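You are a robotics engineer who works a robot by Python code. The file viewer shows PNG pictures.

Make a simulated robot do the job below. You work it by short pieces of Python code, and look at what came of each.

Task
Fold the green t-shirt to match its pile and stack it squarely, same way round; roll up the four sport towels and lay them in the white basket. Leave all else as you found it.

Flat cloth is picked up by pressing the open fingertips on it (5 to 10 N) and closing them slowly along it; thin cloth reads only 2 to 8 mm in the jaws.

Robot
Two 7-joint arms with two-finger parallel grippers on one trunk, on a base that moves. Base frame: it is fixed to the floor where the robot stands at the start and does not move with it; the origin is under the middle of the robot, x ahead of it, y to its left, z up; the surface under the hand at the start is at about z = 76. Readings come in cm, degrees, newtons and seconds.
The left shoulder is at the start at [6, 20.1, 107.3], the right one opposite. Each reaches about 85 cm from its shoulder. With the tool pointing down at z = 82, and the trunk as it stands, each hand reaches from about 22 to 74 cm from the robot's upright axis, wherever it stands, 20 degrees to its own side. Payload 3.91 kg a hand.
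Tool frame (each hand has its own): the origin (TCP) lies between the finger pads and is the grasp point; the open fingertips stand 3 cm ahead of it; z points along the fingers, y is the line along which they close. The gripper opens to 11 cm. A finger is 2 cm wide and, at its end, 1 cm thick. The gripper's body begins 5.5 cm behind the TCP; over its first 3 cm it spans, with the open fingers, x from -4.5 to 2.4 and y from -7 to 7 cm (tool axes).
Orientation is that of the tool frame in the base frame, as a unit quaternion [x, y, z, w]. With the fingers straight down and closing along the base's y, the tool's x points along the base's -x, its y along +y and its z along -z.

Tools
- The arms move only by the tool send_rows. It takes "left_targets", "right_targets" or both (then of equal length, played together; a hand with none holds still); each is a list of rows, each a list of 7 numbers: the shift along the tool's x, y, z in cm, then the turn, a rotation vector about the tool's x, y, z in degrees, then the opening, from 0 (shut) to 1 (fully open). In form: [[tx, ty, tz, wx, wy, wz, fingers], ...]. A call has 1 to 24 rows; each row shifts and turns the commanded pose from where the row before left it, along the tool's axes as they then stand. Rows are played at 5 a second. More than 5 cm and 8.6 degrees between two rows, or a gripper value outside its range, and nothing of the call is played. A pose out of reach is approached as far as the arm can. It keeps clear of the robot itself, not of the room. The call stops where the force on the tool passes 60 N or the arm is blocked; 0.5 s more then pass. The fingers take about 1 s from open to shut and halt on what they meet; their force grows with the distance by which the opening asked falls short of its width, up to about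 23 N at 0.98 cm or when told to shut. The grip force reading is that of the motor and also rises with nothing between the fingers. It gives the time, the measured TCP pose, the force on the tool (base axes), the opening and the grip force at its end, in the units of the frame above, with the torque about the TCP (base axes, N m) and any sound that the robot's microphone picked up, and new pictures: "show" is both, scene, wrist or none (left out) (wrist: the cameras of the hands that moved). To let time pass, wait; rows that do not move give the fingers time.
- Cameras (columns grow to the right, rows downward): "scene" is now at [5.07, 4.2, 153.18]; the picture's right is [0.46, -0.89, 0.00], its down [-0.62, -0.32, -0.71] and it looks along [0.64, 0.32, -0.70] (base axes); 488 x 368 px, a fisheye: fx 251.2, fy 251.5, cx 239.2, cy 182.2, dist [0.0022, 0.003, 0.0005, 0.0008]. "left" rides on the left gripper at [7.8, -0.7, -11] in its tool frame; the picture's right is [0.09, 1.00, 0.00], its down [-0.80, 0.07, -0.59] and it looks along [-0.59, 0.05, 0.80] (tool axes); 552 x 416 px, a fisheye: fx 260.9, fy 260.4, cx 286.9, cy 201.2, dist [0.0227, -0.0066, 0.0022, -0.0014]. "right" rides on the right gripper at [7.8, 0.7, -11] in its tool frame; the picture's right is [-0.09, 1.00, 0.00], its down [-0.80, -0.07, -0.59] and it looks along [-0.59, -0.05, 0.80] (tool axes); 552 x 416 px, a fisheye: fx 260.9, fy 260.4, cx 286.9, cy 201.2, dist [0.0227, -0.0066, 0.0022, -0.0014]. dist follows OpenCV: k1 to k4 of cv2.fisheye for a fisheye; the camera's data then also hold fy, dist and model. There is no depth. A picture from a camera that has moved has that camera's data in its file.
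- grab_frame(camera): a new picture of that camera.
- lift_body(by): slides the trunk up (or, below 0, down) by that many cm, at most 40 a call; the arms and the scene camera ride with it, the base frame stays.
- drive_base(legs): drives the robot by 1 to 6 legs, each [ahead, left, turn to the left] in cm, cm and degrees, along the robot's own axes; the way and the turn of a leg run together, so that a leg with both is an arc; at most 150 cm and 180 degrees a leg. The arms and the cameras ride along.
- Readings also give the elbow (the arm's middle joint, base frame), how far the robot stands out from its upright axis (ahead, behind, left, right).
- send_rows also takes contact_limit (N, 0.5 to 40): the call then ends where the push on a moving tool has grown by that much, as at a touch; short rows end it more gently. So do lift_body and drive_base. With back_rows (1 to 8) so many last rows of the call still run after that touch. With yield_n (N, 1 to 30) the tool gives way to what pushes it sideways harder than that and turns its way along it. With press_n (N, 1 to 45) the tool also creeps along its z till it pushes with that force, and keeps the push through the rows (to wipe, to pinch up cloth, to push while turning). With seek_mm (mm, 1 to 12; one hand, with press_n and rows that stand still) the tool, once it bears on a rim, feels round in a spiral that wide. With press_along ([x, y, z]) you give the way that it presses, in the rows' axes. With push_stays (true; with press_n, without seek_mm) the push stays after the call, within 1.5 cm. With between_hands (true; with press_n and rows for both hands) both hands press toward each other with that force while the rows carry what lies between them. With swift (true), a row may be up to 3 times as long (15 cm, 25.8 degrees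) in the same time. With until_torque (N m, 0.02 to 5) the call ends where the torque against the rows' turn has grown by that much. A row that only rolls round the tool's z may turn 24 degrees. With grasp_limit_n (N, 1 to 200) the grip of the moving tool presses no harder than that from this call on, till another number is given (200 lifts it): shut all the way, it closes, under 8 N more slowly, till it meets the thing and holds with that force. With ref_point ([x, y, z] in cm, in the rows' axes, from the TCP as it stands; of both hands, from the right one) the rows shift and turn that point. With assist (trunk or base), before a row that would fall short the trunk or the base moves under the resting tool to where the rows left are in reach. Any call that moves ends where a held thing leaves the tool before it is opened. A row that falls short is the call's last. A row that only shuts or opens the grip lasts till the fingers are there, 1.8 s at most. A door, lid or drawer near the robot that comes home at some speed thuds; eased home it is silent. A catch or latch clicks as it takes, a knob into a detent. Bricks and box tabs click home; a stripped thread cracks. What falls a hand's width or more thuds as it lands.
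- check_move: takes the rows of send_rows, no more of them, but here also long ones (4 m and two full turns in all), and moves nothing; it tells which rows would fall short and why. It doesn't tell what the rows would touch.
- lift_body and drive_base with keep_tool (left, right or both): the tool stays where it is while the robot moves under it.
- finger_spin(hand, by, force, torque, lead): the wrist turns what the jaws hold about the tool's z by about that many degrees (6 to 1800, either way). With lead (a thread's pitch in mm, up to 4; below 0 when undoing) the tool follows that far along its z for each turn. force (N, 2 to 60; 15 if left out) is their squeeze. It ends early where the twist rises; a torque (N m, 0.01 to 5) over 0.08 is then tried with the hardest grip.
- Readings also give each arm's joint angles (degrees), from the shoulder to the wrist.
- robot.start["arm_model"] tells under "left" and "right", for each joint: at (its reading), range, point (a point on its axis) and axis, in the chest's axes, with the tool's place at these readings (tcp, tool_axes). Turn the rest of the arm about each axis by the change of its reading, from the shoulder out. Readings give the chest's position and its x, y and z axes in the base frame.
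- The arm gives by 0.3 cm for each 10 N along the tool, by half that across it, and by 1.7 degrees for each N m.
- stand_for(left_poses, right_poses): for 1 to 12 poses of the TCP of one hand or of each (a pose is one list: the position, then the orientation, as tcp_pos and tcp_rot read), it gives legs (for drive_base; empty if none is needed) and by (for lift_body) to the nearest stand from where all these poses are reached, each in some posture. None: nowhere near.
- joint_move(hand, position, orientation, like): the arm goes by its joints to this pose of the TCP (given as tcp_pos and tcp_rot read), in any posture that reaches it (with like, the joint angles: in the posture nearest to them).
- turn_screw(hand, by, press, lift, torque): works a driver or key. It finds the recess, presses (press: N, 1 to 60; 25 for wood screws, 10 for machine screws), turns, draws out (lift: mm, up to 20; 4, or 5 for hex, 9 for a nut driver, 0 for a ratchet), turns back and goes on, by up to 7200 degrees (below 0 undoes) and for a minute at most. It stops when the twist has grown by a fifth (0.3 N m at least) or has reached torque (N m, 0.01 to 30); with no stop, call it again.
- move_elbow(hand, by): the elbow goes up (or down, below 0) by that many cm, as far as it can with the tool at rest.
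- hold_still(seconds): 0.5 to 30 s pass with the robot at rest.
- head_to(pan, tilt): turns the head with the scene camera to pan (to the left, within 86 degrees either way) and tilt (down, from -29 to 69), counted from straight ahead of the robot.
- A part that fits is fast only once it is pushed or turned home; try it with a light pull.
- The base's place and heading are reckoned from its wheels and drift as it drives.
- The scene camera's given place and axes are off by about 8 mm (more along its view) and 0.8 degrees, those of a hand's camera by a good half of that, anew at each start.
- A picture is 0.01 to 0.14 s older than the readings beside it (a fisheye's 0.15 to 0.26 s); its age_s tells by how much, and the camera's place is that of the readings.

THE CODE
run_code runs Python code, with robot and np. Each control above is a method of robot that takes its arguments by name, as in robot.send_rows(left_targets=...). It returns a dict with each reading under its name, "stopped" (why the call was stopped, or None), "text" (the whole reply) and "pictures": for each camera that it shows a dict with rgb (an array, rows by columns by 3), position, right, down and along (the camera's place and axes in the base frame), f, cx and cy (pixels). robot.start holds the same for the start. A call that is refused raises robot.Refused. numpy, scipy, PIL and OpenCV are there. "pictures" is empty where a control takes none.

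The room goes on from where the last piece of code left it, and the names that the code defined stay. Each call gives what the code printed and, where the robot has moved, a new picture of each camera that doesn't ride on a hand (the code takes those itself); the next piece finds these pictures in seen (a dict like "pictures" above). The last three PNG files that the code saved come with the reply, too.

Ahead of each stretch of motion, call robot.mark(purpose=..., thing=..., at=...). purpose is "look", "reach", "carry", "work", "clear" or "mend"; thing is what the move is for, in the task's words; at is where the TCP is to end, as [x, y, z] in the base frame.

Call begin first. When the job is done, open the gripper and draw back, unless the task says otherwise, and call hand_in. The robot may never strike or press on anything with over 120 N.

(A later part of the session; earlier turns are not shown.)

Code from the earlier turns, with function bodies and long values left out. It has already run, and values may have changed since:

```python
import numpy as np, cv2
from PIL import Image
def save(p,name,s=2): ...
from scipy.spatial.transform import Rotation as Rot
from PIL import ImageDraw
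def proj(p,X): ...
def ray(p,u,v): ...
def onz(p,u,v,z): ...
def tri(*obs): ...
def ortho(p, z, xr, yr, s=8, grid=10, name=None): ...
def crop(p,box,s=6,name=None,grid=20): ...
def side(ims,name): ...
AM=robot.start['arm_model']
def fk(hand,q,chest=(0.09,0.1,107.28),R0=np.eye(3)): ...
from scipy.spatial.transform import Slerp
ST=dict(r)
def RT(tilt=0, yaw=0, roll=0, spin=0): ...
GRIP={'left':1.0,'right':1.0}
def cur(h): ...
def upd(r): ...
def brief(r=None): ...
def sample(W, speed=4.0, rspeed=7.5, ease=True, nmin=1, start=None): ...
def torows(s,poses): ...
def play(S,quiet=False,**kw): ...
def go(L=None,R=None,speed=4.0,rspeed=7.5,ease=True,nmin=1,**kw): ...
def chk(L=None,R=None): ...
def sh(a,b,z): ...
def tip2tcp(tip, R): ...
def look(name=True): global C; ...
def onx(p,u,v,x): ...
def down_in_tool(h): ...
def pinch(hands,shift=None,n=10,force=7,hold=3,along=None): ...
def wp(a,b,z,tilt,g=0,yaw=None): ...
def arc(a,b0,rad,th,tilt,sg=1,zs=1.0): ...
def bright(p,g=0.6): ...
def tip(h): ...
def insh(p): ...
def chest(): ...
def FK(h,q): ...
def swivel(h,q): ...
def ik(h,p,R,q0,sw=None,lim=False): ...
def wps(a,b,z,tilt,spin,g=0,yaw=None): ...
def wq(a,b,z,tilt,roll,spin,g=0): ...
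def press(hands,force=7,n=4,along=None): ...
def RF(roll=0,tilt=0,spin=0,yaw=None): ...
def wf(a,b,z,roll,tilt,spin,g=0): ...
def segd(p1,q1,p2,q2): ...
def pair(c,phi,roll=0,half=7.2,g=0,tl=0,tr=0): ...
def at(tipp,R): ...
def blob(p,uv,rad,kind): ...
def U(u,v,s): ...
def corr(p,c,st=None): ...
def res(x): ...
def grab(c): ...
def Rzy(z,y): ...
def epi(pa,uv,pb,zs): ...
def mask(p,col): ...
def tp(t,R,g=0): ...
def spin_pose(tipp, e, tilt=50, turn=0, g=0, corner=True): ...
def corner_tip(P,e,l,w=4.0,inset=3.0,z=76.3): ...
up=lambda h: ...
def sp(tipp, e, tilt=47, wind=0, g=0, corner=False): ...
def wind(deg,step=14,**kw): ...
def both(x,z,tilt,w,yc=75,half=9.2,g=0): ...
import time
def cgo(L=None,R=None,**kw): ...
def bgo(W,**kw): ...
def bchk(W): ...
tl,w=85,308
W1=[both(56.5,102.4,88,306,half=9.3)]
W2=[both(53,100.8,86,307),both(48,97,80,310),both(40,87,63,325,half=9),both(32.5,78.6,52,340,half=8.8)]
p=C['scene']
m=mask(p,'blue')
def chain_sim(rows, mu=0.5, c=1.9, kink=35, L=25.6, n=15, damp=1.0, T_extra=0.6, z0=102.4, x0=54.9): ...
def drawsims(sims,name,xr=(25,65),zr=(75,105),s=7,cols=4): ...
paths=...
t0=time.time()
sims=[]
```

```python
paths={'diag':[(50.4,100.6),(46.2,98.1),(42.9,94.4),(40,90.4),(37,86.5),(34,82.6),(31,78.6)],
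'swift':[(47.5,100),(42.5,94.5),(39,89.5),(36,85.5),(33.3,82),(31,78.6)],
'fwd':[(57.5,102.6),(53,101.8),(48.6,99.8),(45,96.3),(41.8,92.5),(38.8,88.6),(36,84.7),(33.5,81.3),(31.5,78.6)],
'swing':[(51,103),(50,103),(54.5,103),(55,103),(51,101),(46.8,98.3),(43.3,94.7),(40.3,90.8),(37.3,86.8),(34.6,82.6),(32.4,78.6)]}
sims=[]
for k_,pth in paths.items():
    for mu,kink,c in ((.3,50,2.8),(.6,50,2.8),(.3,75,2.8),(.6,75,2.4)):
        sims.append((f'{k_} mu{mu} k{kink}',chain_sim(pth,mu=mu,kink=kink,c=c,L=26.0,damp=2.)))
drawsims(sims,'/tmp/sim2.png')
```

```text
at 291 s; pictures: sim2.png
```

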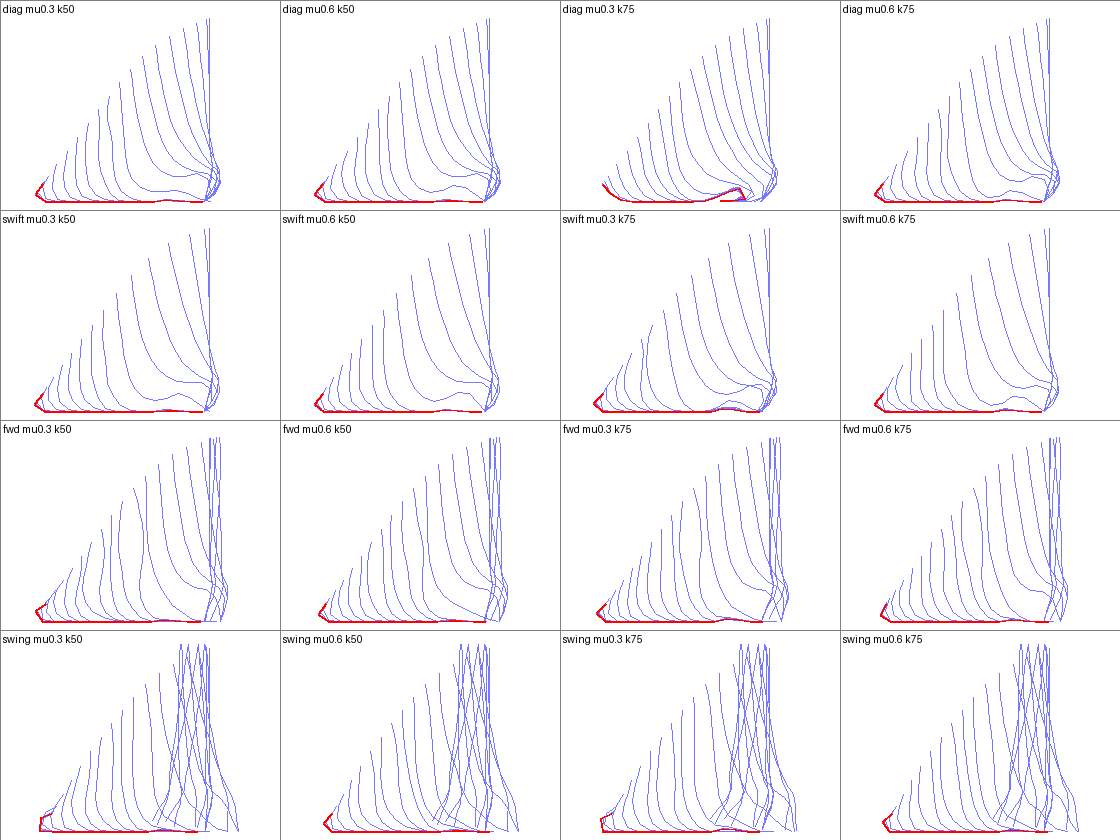

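```python
W=[both(48.6,100.3,84,307),both(43.4,95,77,311),both(39.8,89.8,68,319,half=9.1),both(36.6,85.4,60,328,half=9),both(33.8,81.8,55,335,half=8.9),both(32,79.4,53,339,half=8.8),both(31.3,78.6,52,340,half=8.8)]
r=bchk(W)
assert r['text'].startswith('every row')
robot.mark(purpose='work',thing='blue sport towel',at=[31.3,75,80.4])
play({'left':[w[0] for w in W],'right':[w[1] for w in W]},swift=True)
look()
side([Image.fromarray(C[c]['rgb']).resize((736,555)) for c in ('left','right')],'/tmp/h_lr.png')
ortho(C['scene'],77,(22,64),(52,98),s=16,grid=5,name='/tmp/h_o.png')
```

```text
every row is in reach
t 293.2 stopped: None
left [31.85 86.32 80.28] z [-0.03 -0.79 -0.61] y [ 0.93 -0.25  0.27] F [-2.8, 0.4, 0.6] open 0.32 gf 22.7 elb [40.6, 96.9, 122.5] q [0.0, 60.8, -38.9, 130.1, 79.7, 63.2, 141.9]
right [30.81 64.03 80.39] z [ 0.04  0.79 -0.61] y [-0.95 -0.17 -0.28] F [0.2, 1.5, 0.6] open 0.26 gf 22.4 elb [39.3, 55.7, 121.7] q [-17.5, 68.9, -38.9, 134.1, 97.9, 69.4, 141.4]
["left joints allow a turn about the tool's z of: [220.0, -30.0]", "right joints allow a turn about the tool's z of: [30.0, -220.0]"]
at 293 s; pictures: scene, h_lr.png, h_o.png
```

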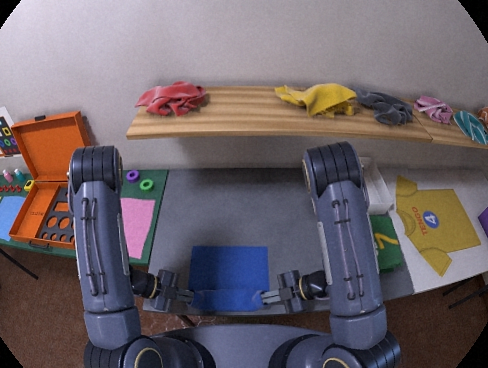

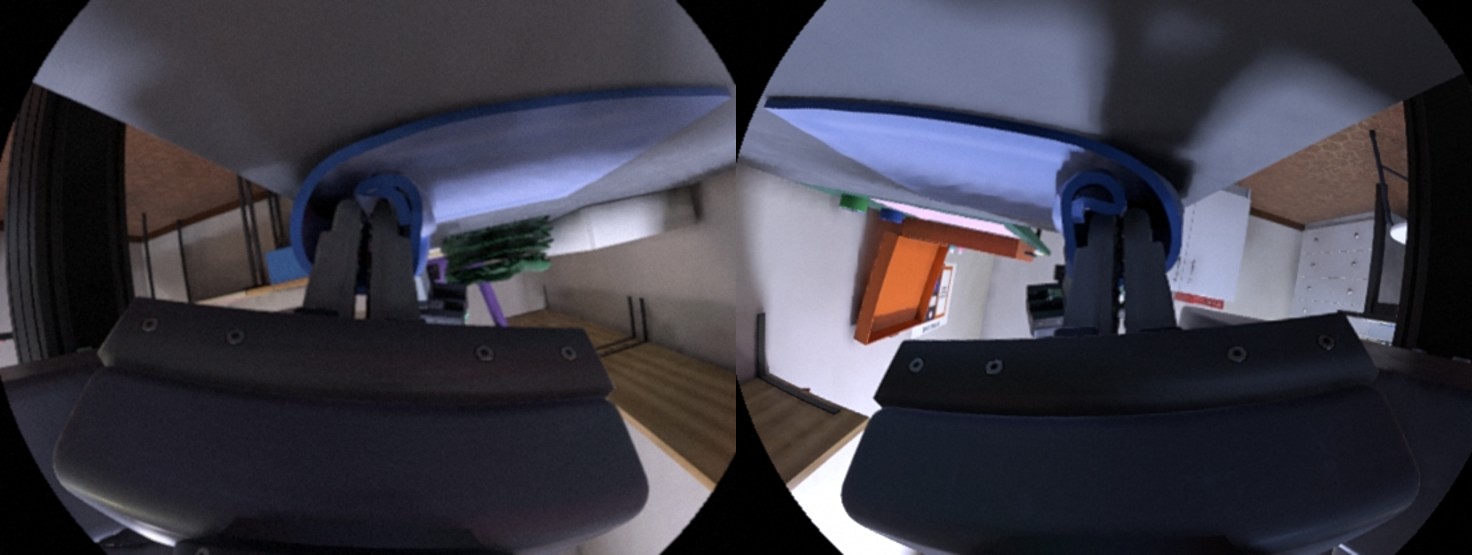

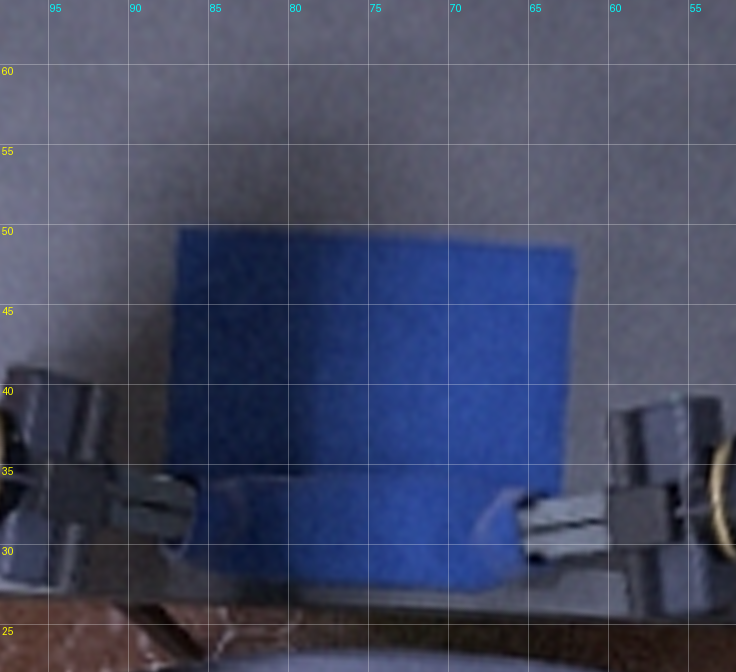

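```python
W=[both(30.4,78.3,52,366,half=8.8)]
bchk(W+[both(30.4,79.0,52,366,half=14.3,g=.09)])
bgo(W,speed=1.0,rspeed=7.5)
robot.mark(purpose='clear',thing='blue sport towel',at=[30.4,75,81])
g=.09
r=upd(robot.send_rows(left_targets=[[0,0,0,0,0,0,g]]*2,right_targets=[[0,0,0,0,0,0,g]]*2)); GRIP['left']=GRIP['right']=g
brief()
bgo([both(30.4,79.0,52,366,half=14.3,g=g)],speed=1.5)
look()
side([Image.fromarray(C[c]['rgb']).resize((736,555)) for c in ('left','right')],'/tmp/i_lr.png')
ortho(C['scene'],78,(22,64),(52,98),s=16,grid=5,name='/tmp/i_o.png')
```

```text
every row is in reach
t 294.6 stopped: None
left [30.95 86.14 80.18] z [-0.03 -0.79 -0.61] y [ 1.    0.03 -0.09] F [-2.0, 0.0, 1.7] open 0.32 gf 23.2 elb [41.1, 96.2, 121.9] q [-0.8, 62.6, -40.4, 131.5, 81.8, 64.8, 165.6]
right [29.95 63.85 80.19] z [ 0.04  0.79 -0.62] y [-0.99  0.11  0.08] F [1.2, 1.8, 2.3] open 0.26 gf 23.1 elb [39.6, 54.8, 121.4] q [-15.6, 69.0, -37.7, 135.0, 98.0, 68.1, 165.3]
["left joints allow a turn about the tool's z of: [240.0, 0.0]", "right joints allow a turn about the tool's z of: [0.0, -240.0]"]
t 296.1 stopped: None
left [30.91 86.17 80.18] z [-0.03 -0.79 -0.61] y [ 1.    0.03 -0.09] F [-2.6, 1.4, 0.5] open 1.02 gf 0.1 elb [41.1, 96.2, 121.9] q [-0.8, 62.6, -40.4, 131.5, 81.7, 64.8, 165.6]
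right [29.97 63.94 80.21] z [ 0.03  0.78 -0.62] y [-0.99  0.11  0.09] F [-0.1, 0.3, 0.2] open 0.9 gf 0.3 elb [39.6, 54.8, 121.5] q [-15.7, 68.9, -37.6, 135.1, 98.1, 67.9, 165.6]
["left joints allow a turn about the tool's z of: [240.0, 0.0]", "right joints allow a turn about the tool's z of: [0.0, -240.0]"]
t 297.6 stopped: None
left [30.93 91.6  80.82] z [-0.03 -0.79 -0.61] y [ 1.    0.03 -0.08] F [-2.6, 1.3, 0.3] open 1.02 gf 0.0 elb [40.3, 99.2, 122.1] q [4.5, 59.9, -47.2, 127.6, 71.4, 69.3, 166.9]
right [29.9  58.23 80.8 ] z [ 0.03  0.79 -0.61] y [-0.99  0.1   0.09] F [0.0, 0.3, -0.3] open 0.9 gf 0.1 elb [39.6, 51.1, 121.3] q [-9.3, 66.5, -46.3, 132.4, 85.3, 72.2, 166.2]
["left joints allow a turn about the tool's z of: [360.0, -10.0]", "right joints allow a turn about the tool's z of: [0.0, -240.0]"]
at 298 s; pictures: scene, i_lr.png, i_o.png
```

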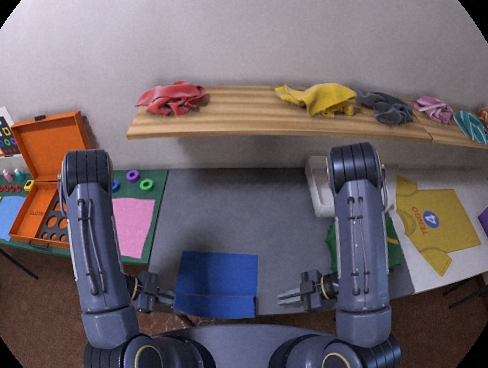

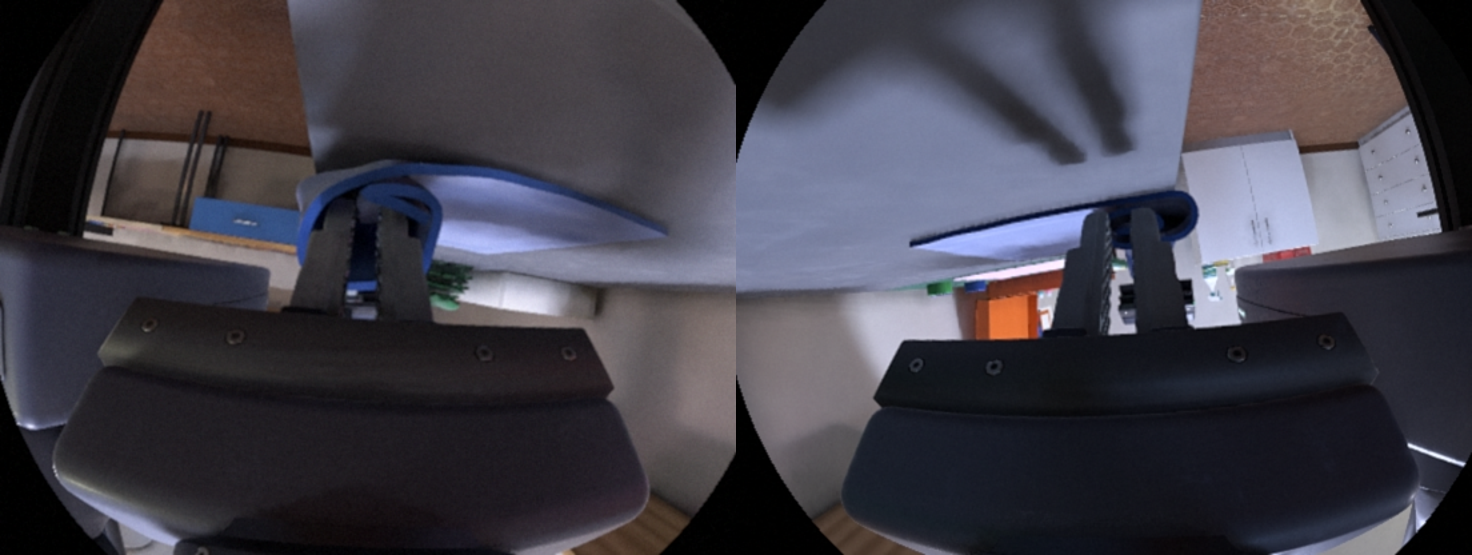

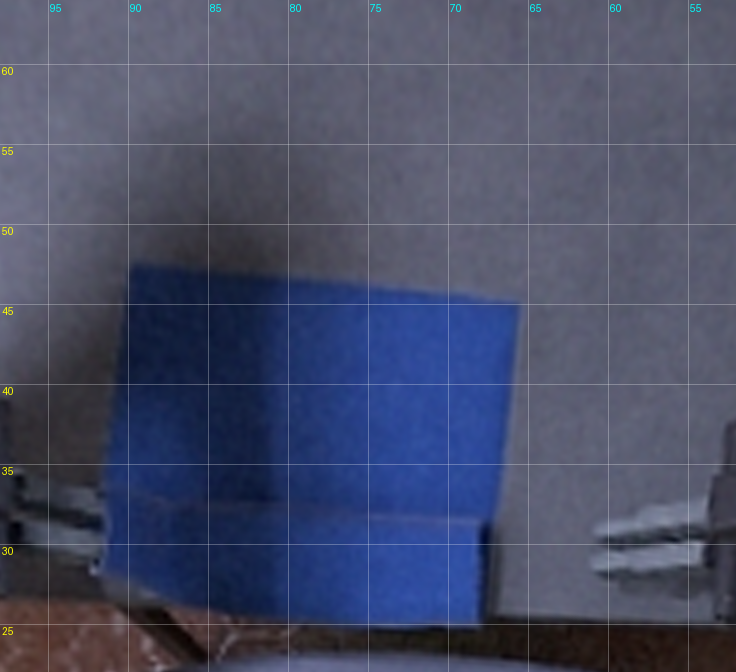

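```python
crop(C['right'],(110,110,380,230),5,'/tmp/j_r.png',grid=20)
crop(C['left'],(190,90,520,250),4,'/tmp/j_l.png',grid=20)
print(AM['left']['range']); print(AM['right']['range'])
p=C['right']
for nm,(u,v) in {'rear':(345,157),'top':(315,186),'bottom':(315,146),'hem':(132,183),'front':(283,165)}.items():
    d=ray(p,u,v); X=p['position']+d*(67.2-p['position'][1])/d[1]; print(nm,X)
```

```text
[[-129.0, 129.0], [-84.0, 118.0], [-147.0, 147.0], [2.0, 152.0], [-164.0, 164.0], [-115.0, 115.0], [-172.0, 172.0]]
[[-129.0, 129.0], [-84.0, 118.0], [-147.0, 147.0], [2.0, 152.0], [-164.0, 164.0], [-115.0, 115.0], [-172.0, 172.0]]
rear [25.7  67.2  77.42]
top [28.73 67.2  79.49]
bottom [28.12 67.2  75.99]
hem [48.33 67.2  75.54]
front [31.21 67.2  77.15]
at 298 s; pictures: j_r.png, j_l.png
```

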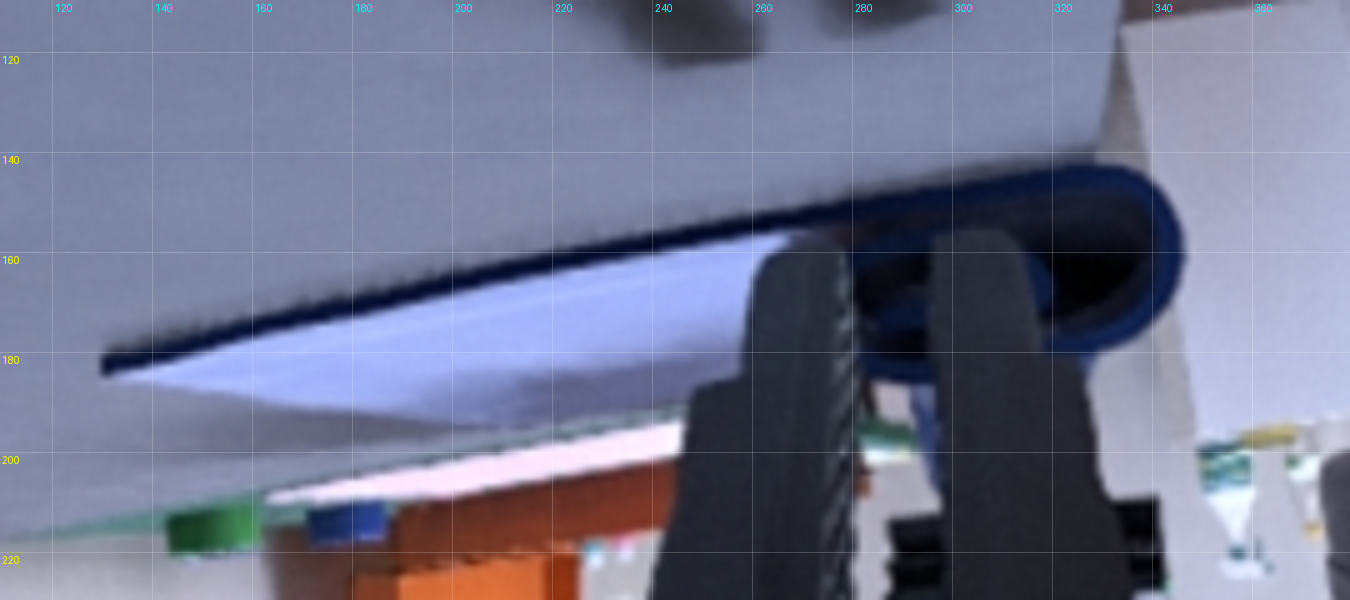

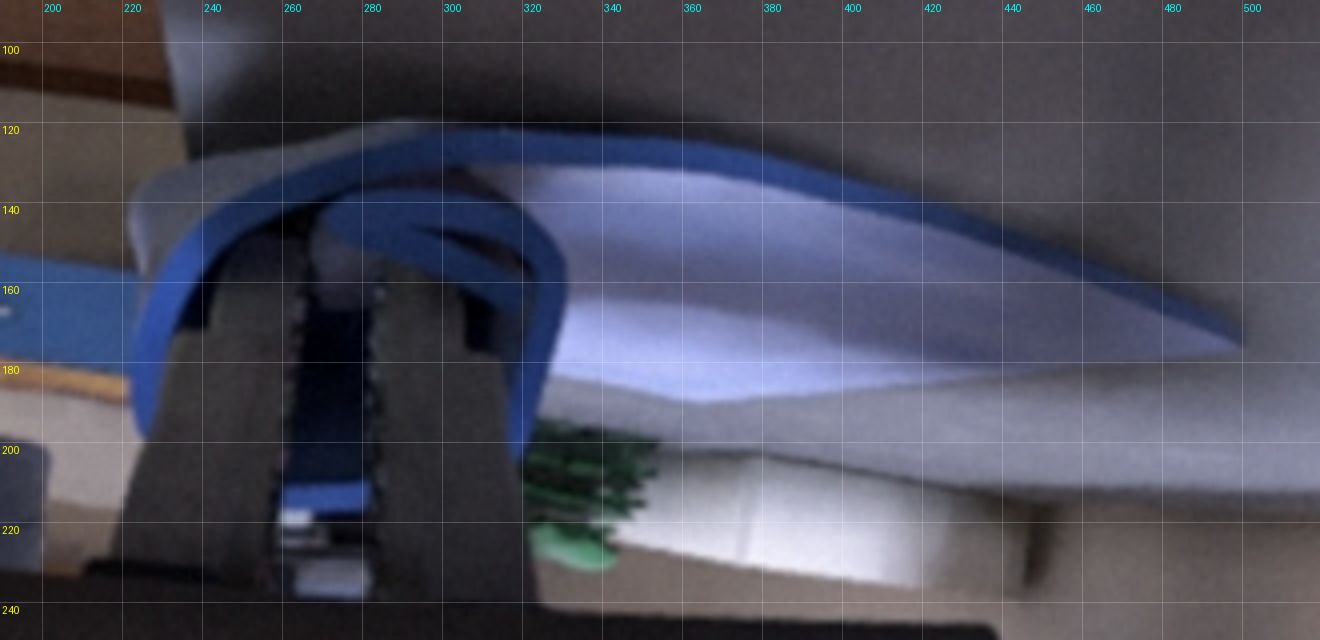

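```python
Lw=[sp((30.4,91.0,77.9),(-.04,-1),52,366,.06),sp((30.4,95.0,77.7),(-.04,-1),52,366,.06)]
cgo(L=Lw,speed=1.3)
look()
side([Image.fromarray(C[c]['rgb']).crop((100,80,500,260)).resize((1200,540),Image.BICUBIC) for c in ('left',)],'/tmp/k_lr.png')
ortho(C['scene'],78,(22,54),(56,102),s=16,grid=5,name='/tmp/k_o.png')
```

```text
t 299.7 stopped: None
left [30.44 97.45 79.69] z [-0.04 -0.79 -0.62] y [ 1.    0.02 -0.08] F [-2.7, 0.5, 2.8] open 0.67 gf 0.7 elb [40.3, 102.7, 120.1] q [12.0, 61.2, -51.0, 120.2, 64.1, 73.5, 166.8]
right [29.88 58.31 80.78] z [ 0.03  0.79 -0.61] y [-0.99  0.1   0.09] F [0.0, 0.4, -0.5] open 0.9 gf 0.0 elb [39.6, 51.1, 121.3] q [-9.4, 66.6, -46.2, 132.4, 85.5, 72.1, 166.1]
["left joints allow a turn about the tool's z of: [360.0, -10.0]"]
at 300 s; pictures: scene, k_lr.png, k_o.png
```

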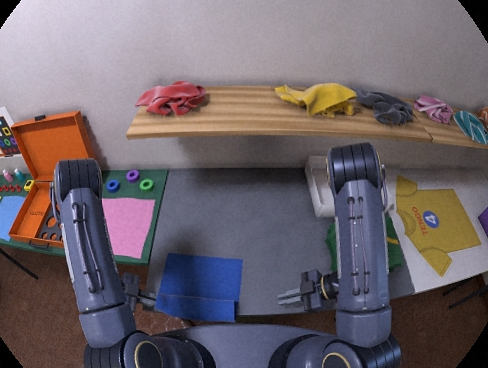

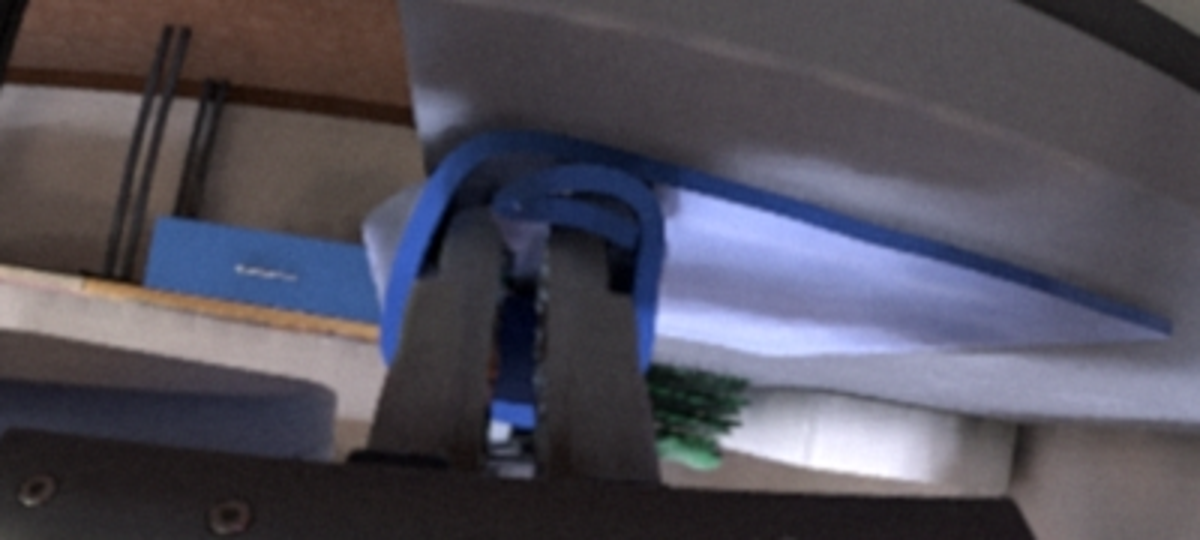

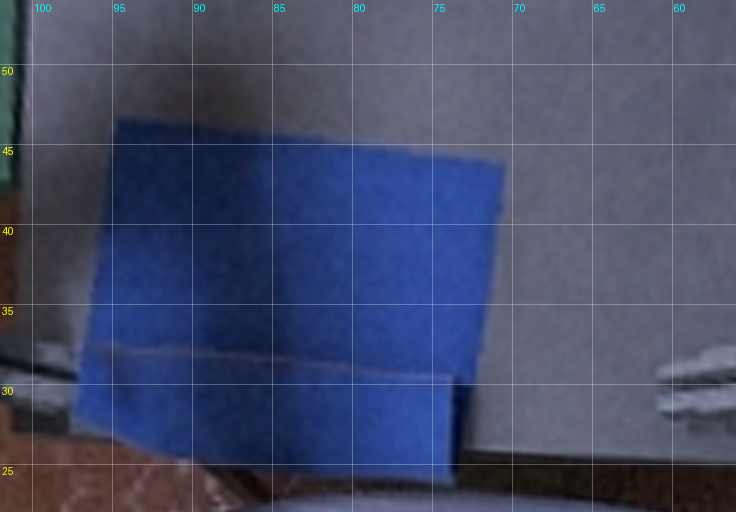

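```python
e=(.04,1)
Rw=[sp((35,70,80),e,49,362,.35),sp((37.5,76,78.2),e,47,360,.5,True),sp((37.8,76.5,76.6),e,47,360,.5,True)]
R2=[sp((37.8,71,76.3),e,47,360,.5,True),sp((42,67.5,76.3),e,47,360,.5,True),sp((45,66.5,76.3),e,47,360,.5,True)]
chk(R=Rw+R2)
robot.mark(purpose='mend',thing='blue sport towel',at=[37.8,74,79])
cgo(R=Rw,speed=3.0)
r=press(['right'],force=4,n=3); brief(r)
print(tip('right'))
```

```text
right hand would fall short: row 5, 6 (row 5: joint 7 at its end (1 is at the shoulder); short by 5.4 cm and 0.0 degrees; another posture of the arm reaches the last pose; with assist the robot looks for a place from which the rows are in reach)
t 301.2 stopped: None
left [30.46 97.46 79.7 ] z [-0.03 -0.79 -0.62] y [ 1.    0.02 -0.08] F [-2.9, 0.8, 2.6] open 0.67 gf 0.7 elb [40.3, 102.7, 120.2] q [12.0, 61.2, -50.9, 120.2, 64.1, 73.4, 166.8]
right [33.54 64.72 81.94] z [ 0.04  0.76 -0.64] y [-1.    0.08  0.03] F [-0.1, 0.3, -0.1] open 3.62 gf 0.0 elb [36.0, 44.8, 125.9] q [-1.1, 53.8, -16.6, 132.3, 89.7, 42.8, 171.6]
['right hand out of reach, approached as far as the arm can: row 4 (row 4: joint 7 at its end (1 is at the shoulder); short by 2.5 cm and 1.0 degrees)', "right joints allow a turn about the tool's z of: [0.0, -340.0]"]
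t 302.4 stopped: None
left [30.45 97.44 79.68] z [-0.04 -0.79 -0.62] y [ 1.    0.02 -0.08] F [-2.9, 1.4, 2.8] open 0.67 gf 1.3 elb [40.3, 102.6, 120.1] q [12.0, 61.2, -50.9, 120.2, 64.2, 73.4, 166.8]
right [33.57 64.63 81.42] z [ 0.04  0.76 -0.64] y [-1.    0.08  0.03] F [0.0, 0.2, -0.2] open 5.5 gf 0.1 elb [36.4, 44.8, 125.4] q [-0.7, 54.8, -16.7, 131.8, 90.1, 43.0, 170.8]
["right joints allow a turn about the tool's z of: [0.0, -340.0]"]
[33.63 66.34 78.8 ]
at 302 s; pictures: scene
```

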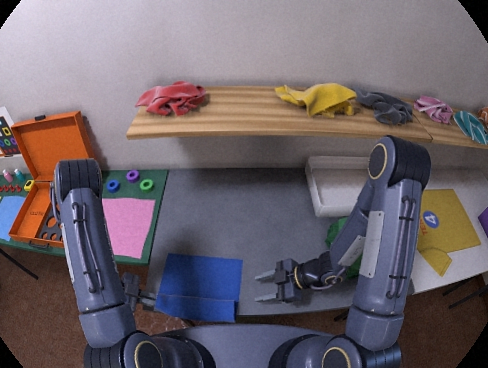

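```python
def short(r): return 'out of reach' in r['text'] or r['stopped']
_go=go
def cgo(L=None,R=None,**kw):
    a={}
    if L: a['left_targets']=torows(cur('left'),[(np.array(p,float),Q,g) for p,Q,g in L])
    if R: a['right_targets']=torows(cur('right'),[(np.array(p,float),Q,g) for p,Q,g in R])
    r=robot.check_move(**a)
    if not r['text'].startswith('every row is in reach'):
        print('NOT MOVED:',r['text']); raise RuntimeError('reach')
    r=go(L,R,**kw)
    if 'out of reach' in r['text']: raise RuntimeError('fell short')
    return r
import inspect
def play(S,quiet=False,**kw):
    n=len(next(iter(S.values()))); k=int(np.ceil(n/24)); idx=np.array_split(np.arange(n),k)
    for ii in idx:
        a={h+'_targets':torows(cur(h),[S[h][i] for i in ii]) for h in S}
        if k>1 and not kw.get('swift'):
            for key in a:
                rw=a[key][0]; nn=np.linalg.norm(rw[:3]); mm=np.linalg.norm(rw[3:6])
                if nn>4.99 or mm>8.59:
                    if nn>6.5 or mm>11: print('off track, halting',key,rw); brief(); raise RuntimeError('off track')
                    # split the first row in two for all hands
                    a={h+'_targets':torows(cur(h),[((cur(h)[0]+S[h][ii[0]][0])/2,Slerp([0,1],Rot.concatenate([cur(h)[1],S[h][ii[0]][1]]))(.5),S[h][ii[0]][2])]+[S[h][i] for i in ii]) for h in S}
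                    if len(ii)==24: raise RuntimeError('too long')
                    break
        r=upd(robot.send_rows(**a,**kw))
        for h in S: GRIP[h]=float(np.clip(S[h][ii[-1]][2],0,1))
        if r['stopped'] or 'out of reach' in r['text']: break
    if not quiet or r['stopped']: brief(r)
    return r
e=(.11,1)
def vt(x,y,z,g,w=270,e=(.11,1),tilt=0): return sp((x,y,z),e,tilt,w,g)
Rw=[vt(36,73,82,.55,315,tilt=25),vt(36.5,79,79.5,.55,275,tilt=3),vt(36.5,79.3,76.6,.55)]
R2=[vt(36.5,74,76.3,.55),vt(39,70.5,76.3,.55),vt(43,69.3,76.3,.55)]
chk(R=Rw+R2)
```

```text
right hand would fall short: row 2, 3 (row 2: joint 7 at its end (1 is at the shoulder); short by 5.8 cm and 35.0 degrees; another posture of the arm reaches the last pose; with assist the robot looks for a place from which the rows are in reach)
at 302 s; pictures: scene
```

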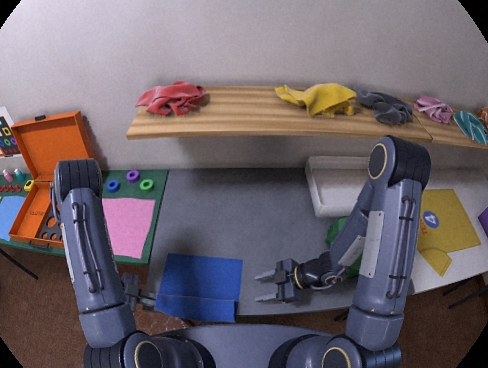

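```python
def iks(h,poses,sw=None,q0=None):
    q=np.array(q0 if q0 is not None else ST[h+'_joint angles'],float); S=sample({h:poses},speed=5,rspeed=8,ease=False)[h]; out=[]
    for p,R,g in S:
        q,err=ik(h,p,R,q,sw); out.append(q)
    return np.array(out)
for tilt,w in ((0,180),(0,90),(20,180),(40,180),(47,270),(30,270)):
    Q=iks('right',[vt(36,73,83,.5,(360+w)/2,tilt=(tilt+50)/2),vt(36.5,79.3,76.6,.55,w,tilt=tilt)],sw=35)
    print(tilt,w,Q[-1].round(0),'max q7',Q[:,6].max().round(0),'min q6',Q[:,5].min().round(0))
print(swivel('right',np.array(ST['right_joint angles'])),swivel('left',np.array(ST['left_joint angles'])))
```

```text
0 180 [-26.  67.  20. 106. -62.  40. 189.] max q7 274.0 min q6 8.0
0 90 [-26.  67.  20. 106. -62.  40.  99.] max q7 229.0 min q6 11.0
20 180 [ -16.   63.   18.  118.  267.   16. -149.] max q7 176.0 min q6 1.0
40 180 [ -5.  65.  13. 123. 153.  16. -50.] max q7 172.0 min q6 11.0
47 270 [ -1.  68.  11. 123. 134.  22.  53.] max q7 171.0 min q6 16.0
30 270 [-11.  63.  16. 121. 210.  10. -10.] max q7 174.0 min q6 4.0
7.055369260568807 -30.598192348504355
at 302 s; pictures: none, as the robot has not moved
```

```python
e=(.11,1)
Rw=[sp((35.5,72,80),e,50,340,.2),sp((36.5,76,77.6),e,48,335,.1,True),sp((36.5,76.2,76.7),e,48,335,.1,True)]
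R2=[sp((36.5,71.5,76.5),e,48,335,.1,True),sp((39,68,76.5),e,48,335,.1,True),sp((42,66.5,76.5),e,48,335,.1,True)]
chk(R=Rw+R2)
cgo(R=Rw,speed=3.0)
r=press(['right'],force=4,n=3); brief(r)
print(tip('right'))
look(); save(C['right'],'/tmp/l_r.png',2)
```

```text
every row is in reach
t 304.5 stopped: None
left [30.45 97.46 79.67] z [-0.04 -0.79 -0.62] y [ 1.    0.02 -0.08] F [-2.7, 1.5, 3.1] open 0.67 gf 1.1 elb [40.4, 102.7, 120.1] q [12.1, 61.3, -50.8, 120.1, 64.2, 73.4, 166.8]
right [35.89 74.65 79.28] z [ 0.08  0.74 -0.66] y [-0.93 -0.18 -0.32] F [-0.6, -0.1, 4.4] open 1.09 gf 0.0 elb [38.6, 53.8, 123.3] q [-15.6, 64.9, -8.9, 126.2, 117.1, 39.9, 139.8]
["right joints allow a turn about the tool's z of: [90.0, -320.0]"]
t 305.3 stopped: None
left [30.45 97.46 79.67] z [-0.04 -0.79 -0.62] y [ 1.    0.02 -0.08] F [-2.8, 1.3, 3.0] open 0.67 gf 0.7 elb [40.4, 102.7, 120.1] q [12.1, 61.3, -50.8, 120.1, 64.2, 73.4, 166.8]
right [35.89 74.65 79.29] z [ 0.08  0.74 -0.67] y [-0.93 -0.18 -0.31] F [-0.4, 0.1, 4.1] open 1.09 gf 0.0 elb [38.6, 53.8, 123.3] q [-15.5, 64.8, -8.9, 126.1, 117.0, 39.9, 139.9]
["right joints allow a turn about the tool's z of: [90.0, -320.0]"]
[36.45 76.3  76.68]
at 305 s; pictures: scene, l_r.png
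```

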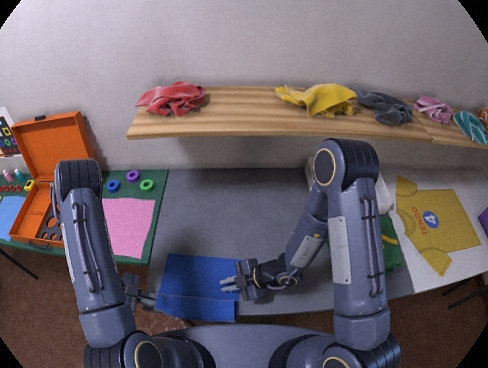

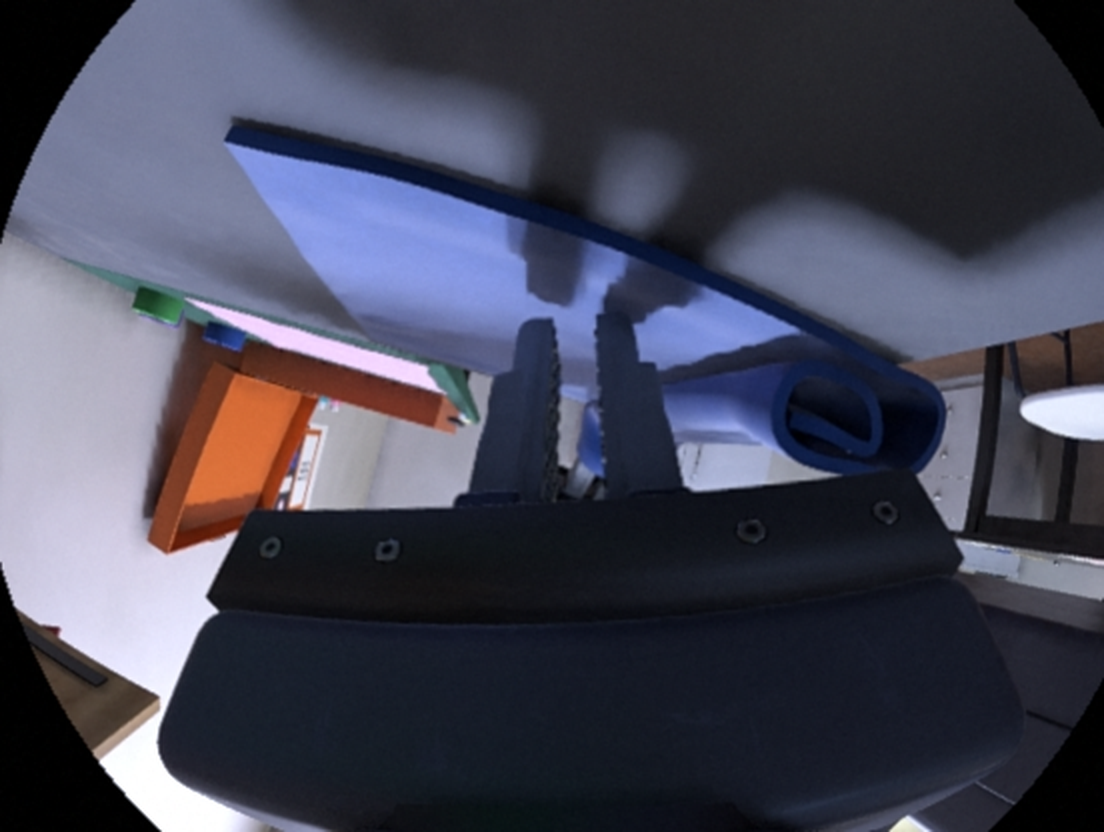

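```python
p0,R0_,g0=cur('right')
R2=[(p0+np.array(d),R0_,g0) for d in ((0,-4.5,0),(2,-7.5,0),(6,-9.5,0))]
cgo(R=R2,speed=1.6,press_n=4,press_along=down_in_tool('right'))
look(); side([Image.fromarray(C[c]['rgb']).resize((736,555)) for c in ('left','right')],'/tmp/m_lr.png')
ortho(C['scene'],78,(22,58),(54,102),s=16,grid=5,name='/tmp/m_o.png')
```

```text
t 307.6 stopped: None
left [30.46 97.43 79.68] z [-0.04 -0.79 -0.62] y [ 1.    0.02 -0.08] F [-2.7, 0.9, 2.6] open 0.67 gf 0.0 elb [40.3, 102.7, 120.1] q [12.1, 61.3, -50.9, 120.2, 64.2, 73.4, 166.7]
right [41.94 65.02 79.05] z [ 0.08  0.74 -0.67] y [-0.93 -0.18 -0.31] F [0.0, 0.5, -0.1] open 1.09 gf 0.1 elb [37.9, 47.2, 123.9] q [-4.3, 59.5, -17.0, 116.6, 85.5, 42.8, 160.1]
["right joints allow a turn about the tool's z of: [10.0, -360.0]"]
at 308 s; pictures: scene, m_lr.png, m_o.png
```

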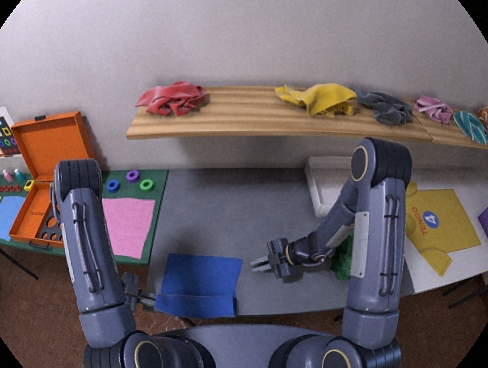

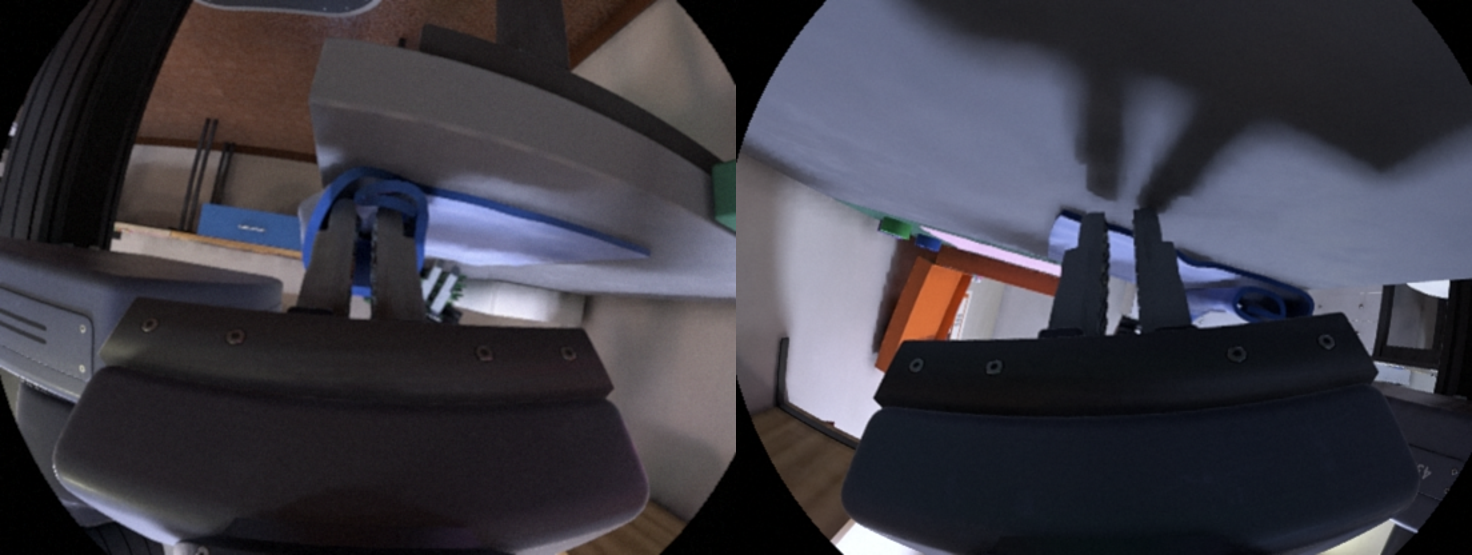

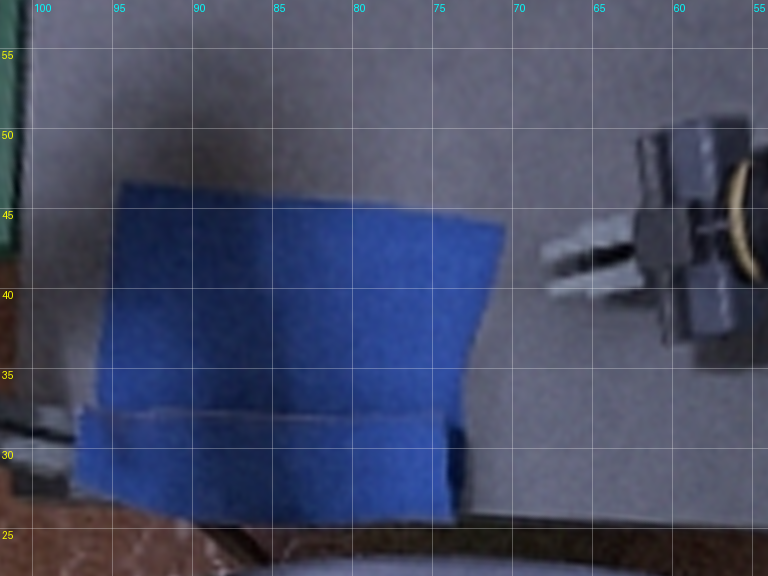

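```python
e=(.11,1)
Rw=[sp((40.5,71,79),e,48,335,.1,True),sp((37.2,78,78.5),e,48,335,.1,True),sp((36.8,79,76.7),e,48,335,.1,True)]
cgo(R=Rw,speed=3.0)
r=press(['right'],force=5,n=2); brief(r)
p0,Rl,g0=cur('left')
Lw=[(p0+[0,0.3,0.8],Rl,g0),(p0+[0,3.5,2.0],Rl,g0),(p0+[0,5.5,3.5],Rl,g0)]
robot.mark(purpose='clear',thing='blue sport towel',at=list(p0+[0,5.5,3.5]))
cgo(L=Lw,speed=1.3)
look(); side([Image.fromarray(C[c]['rgb']).resize((736,555)) for c in ('left','right')],'/tmp/n_lr.png')
ortho(C['scene'],78,(22,58),(54,102),s=16,grid=5,name='/tmp/n_o.png')
```

```text
t 309.7 stopped: None
left [30.46 97.46 79.67] z [-0.04 -0.79 -0.62] y [ 1.    0.02 -0.08] F [-2.7, 0.7, 2.7] open 0.67 gf 1.0 elb [40.3, 102.7, 120.1] q [12.1, 61.3, -50.9, 120.2, 64.2, 73.4, 166.8]
right [36.23 77.49 79.38] z [ 0.08  0.74 -0.67] y [-0.93 -0.18 -0.32] F [0.1, 0.6, 0.6] open 1.09 gf 0.1 elb [38.3, 56.4, 123.6] q [-20.3, 66.1, -7.4, 124.2, 121.6, 38.7, 141.5]
["right joints allow a turn about the tool's z of: [90.0, -270.0]"]
t 310.4 stopped: None
left [30.46 97.46 79.67] z [-0.04 -0.79 -0.62] y [ 1.    0.02 -0.08] F [-2.7, 0.6, 2.8] open 0.67 gf 0.8 elb [40.3, 102.7, 120.1] q [12.1, 61.3, -50.8, 120.2, 64.2, 73.4, 166.8]
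right [36.2  77.47 79.27] z [ 0.08  0.74 -0.67] y [-0.93 -0.18 -0.31] F [0.8, 1.1, 4.4] open 1.02 gf 0.0 elb [38.3, 56.4, 123.4] q [-20.2, 66.3, -7.4, 124.1, 121.6, 38.9, 141.3]
["right joints allow a turn about the tool's z of: [90.0, -270.0]"]
t 312.1 stopped: None
left [ 30.46 102.91  83.13] z [-0.04 -0.78 -0.62] y [ 1.    0.02 -0.08] F [-2.6, 1.0, 0.0] open 0.67 gf 0.5 elb [38.7, 104.1, 122.3] q [13.8, 56.3, -58.0, 115.1, 55.4, 80.8, 170.2]
right [36.21 77.47 79.28] z [ 0.08  0.74 -0.67] y [-0.93 -0.18 -0.31] F [0.5, 1.0, 4.1] open 1.06 gf 0.2 elb [38.3, 56.4, 123.4] q [-20.1, 66.2, -7.4, 124.1, 121.5, 38.9, 141.4]
["left joints allow a turn about the tool's z of: [360.0, -10.0]"]
at 312 s; pictures: scene, n_lr.png, n_o.png
```

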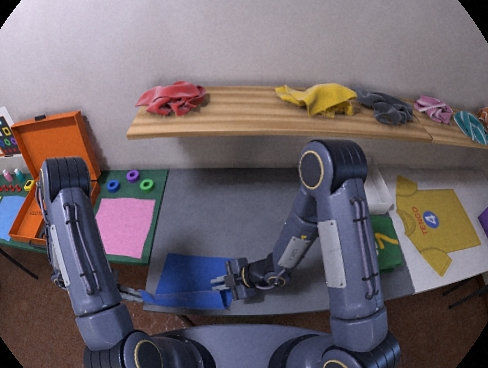

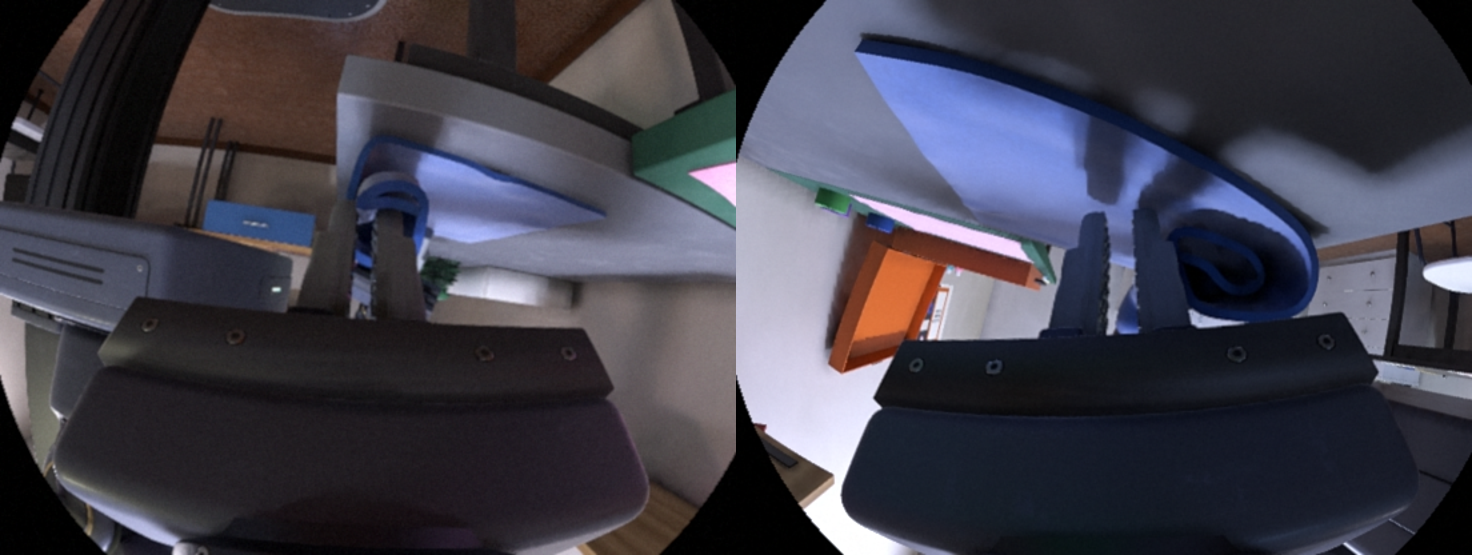

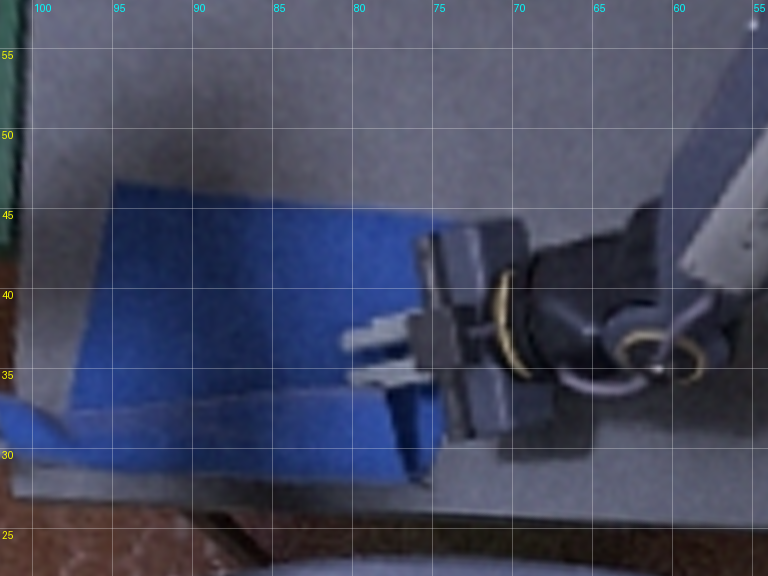

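```python
p=dict(C['left']); p['rgb']=np.clip(255*(p['rgb']/255.)**0.6,0,255).astype(np.uint8)
crop(p,(220,90,350,250),7,'/tmp/o_l.png',grid=0)
p=dict(C['scene']); p['rgb']=np.clip(255*(p['rgb']/255.)**0.7,0,255).astype(np.uint8)
crop(p,(100,240,260,330),8,'/tmp/o_s.png',grid=0)
```

```text
at 312 s; pictures: o_l.png, o_s.png
```

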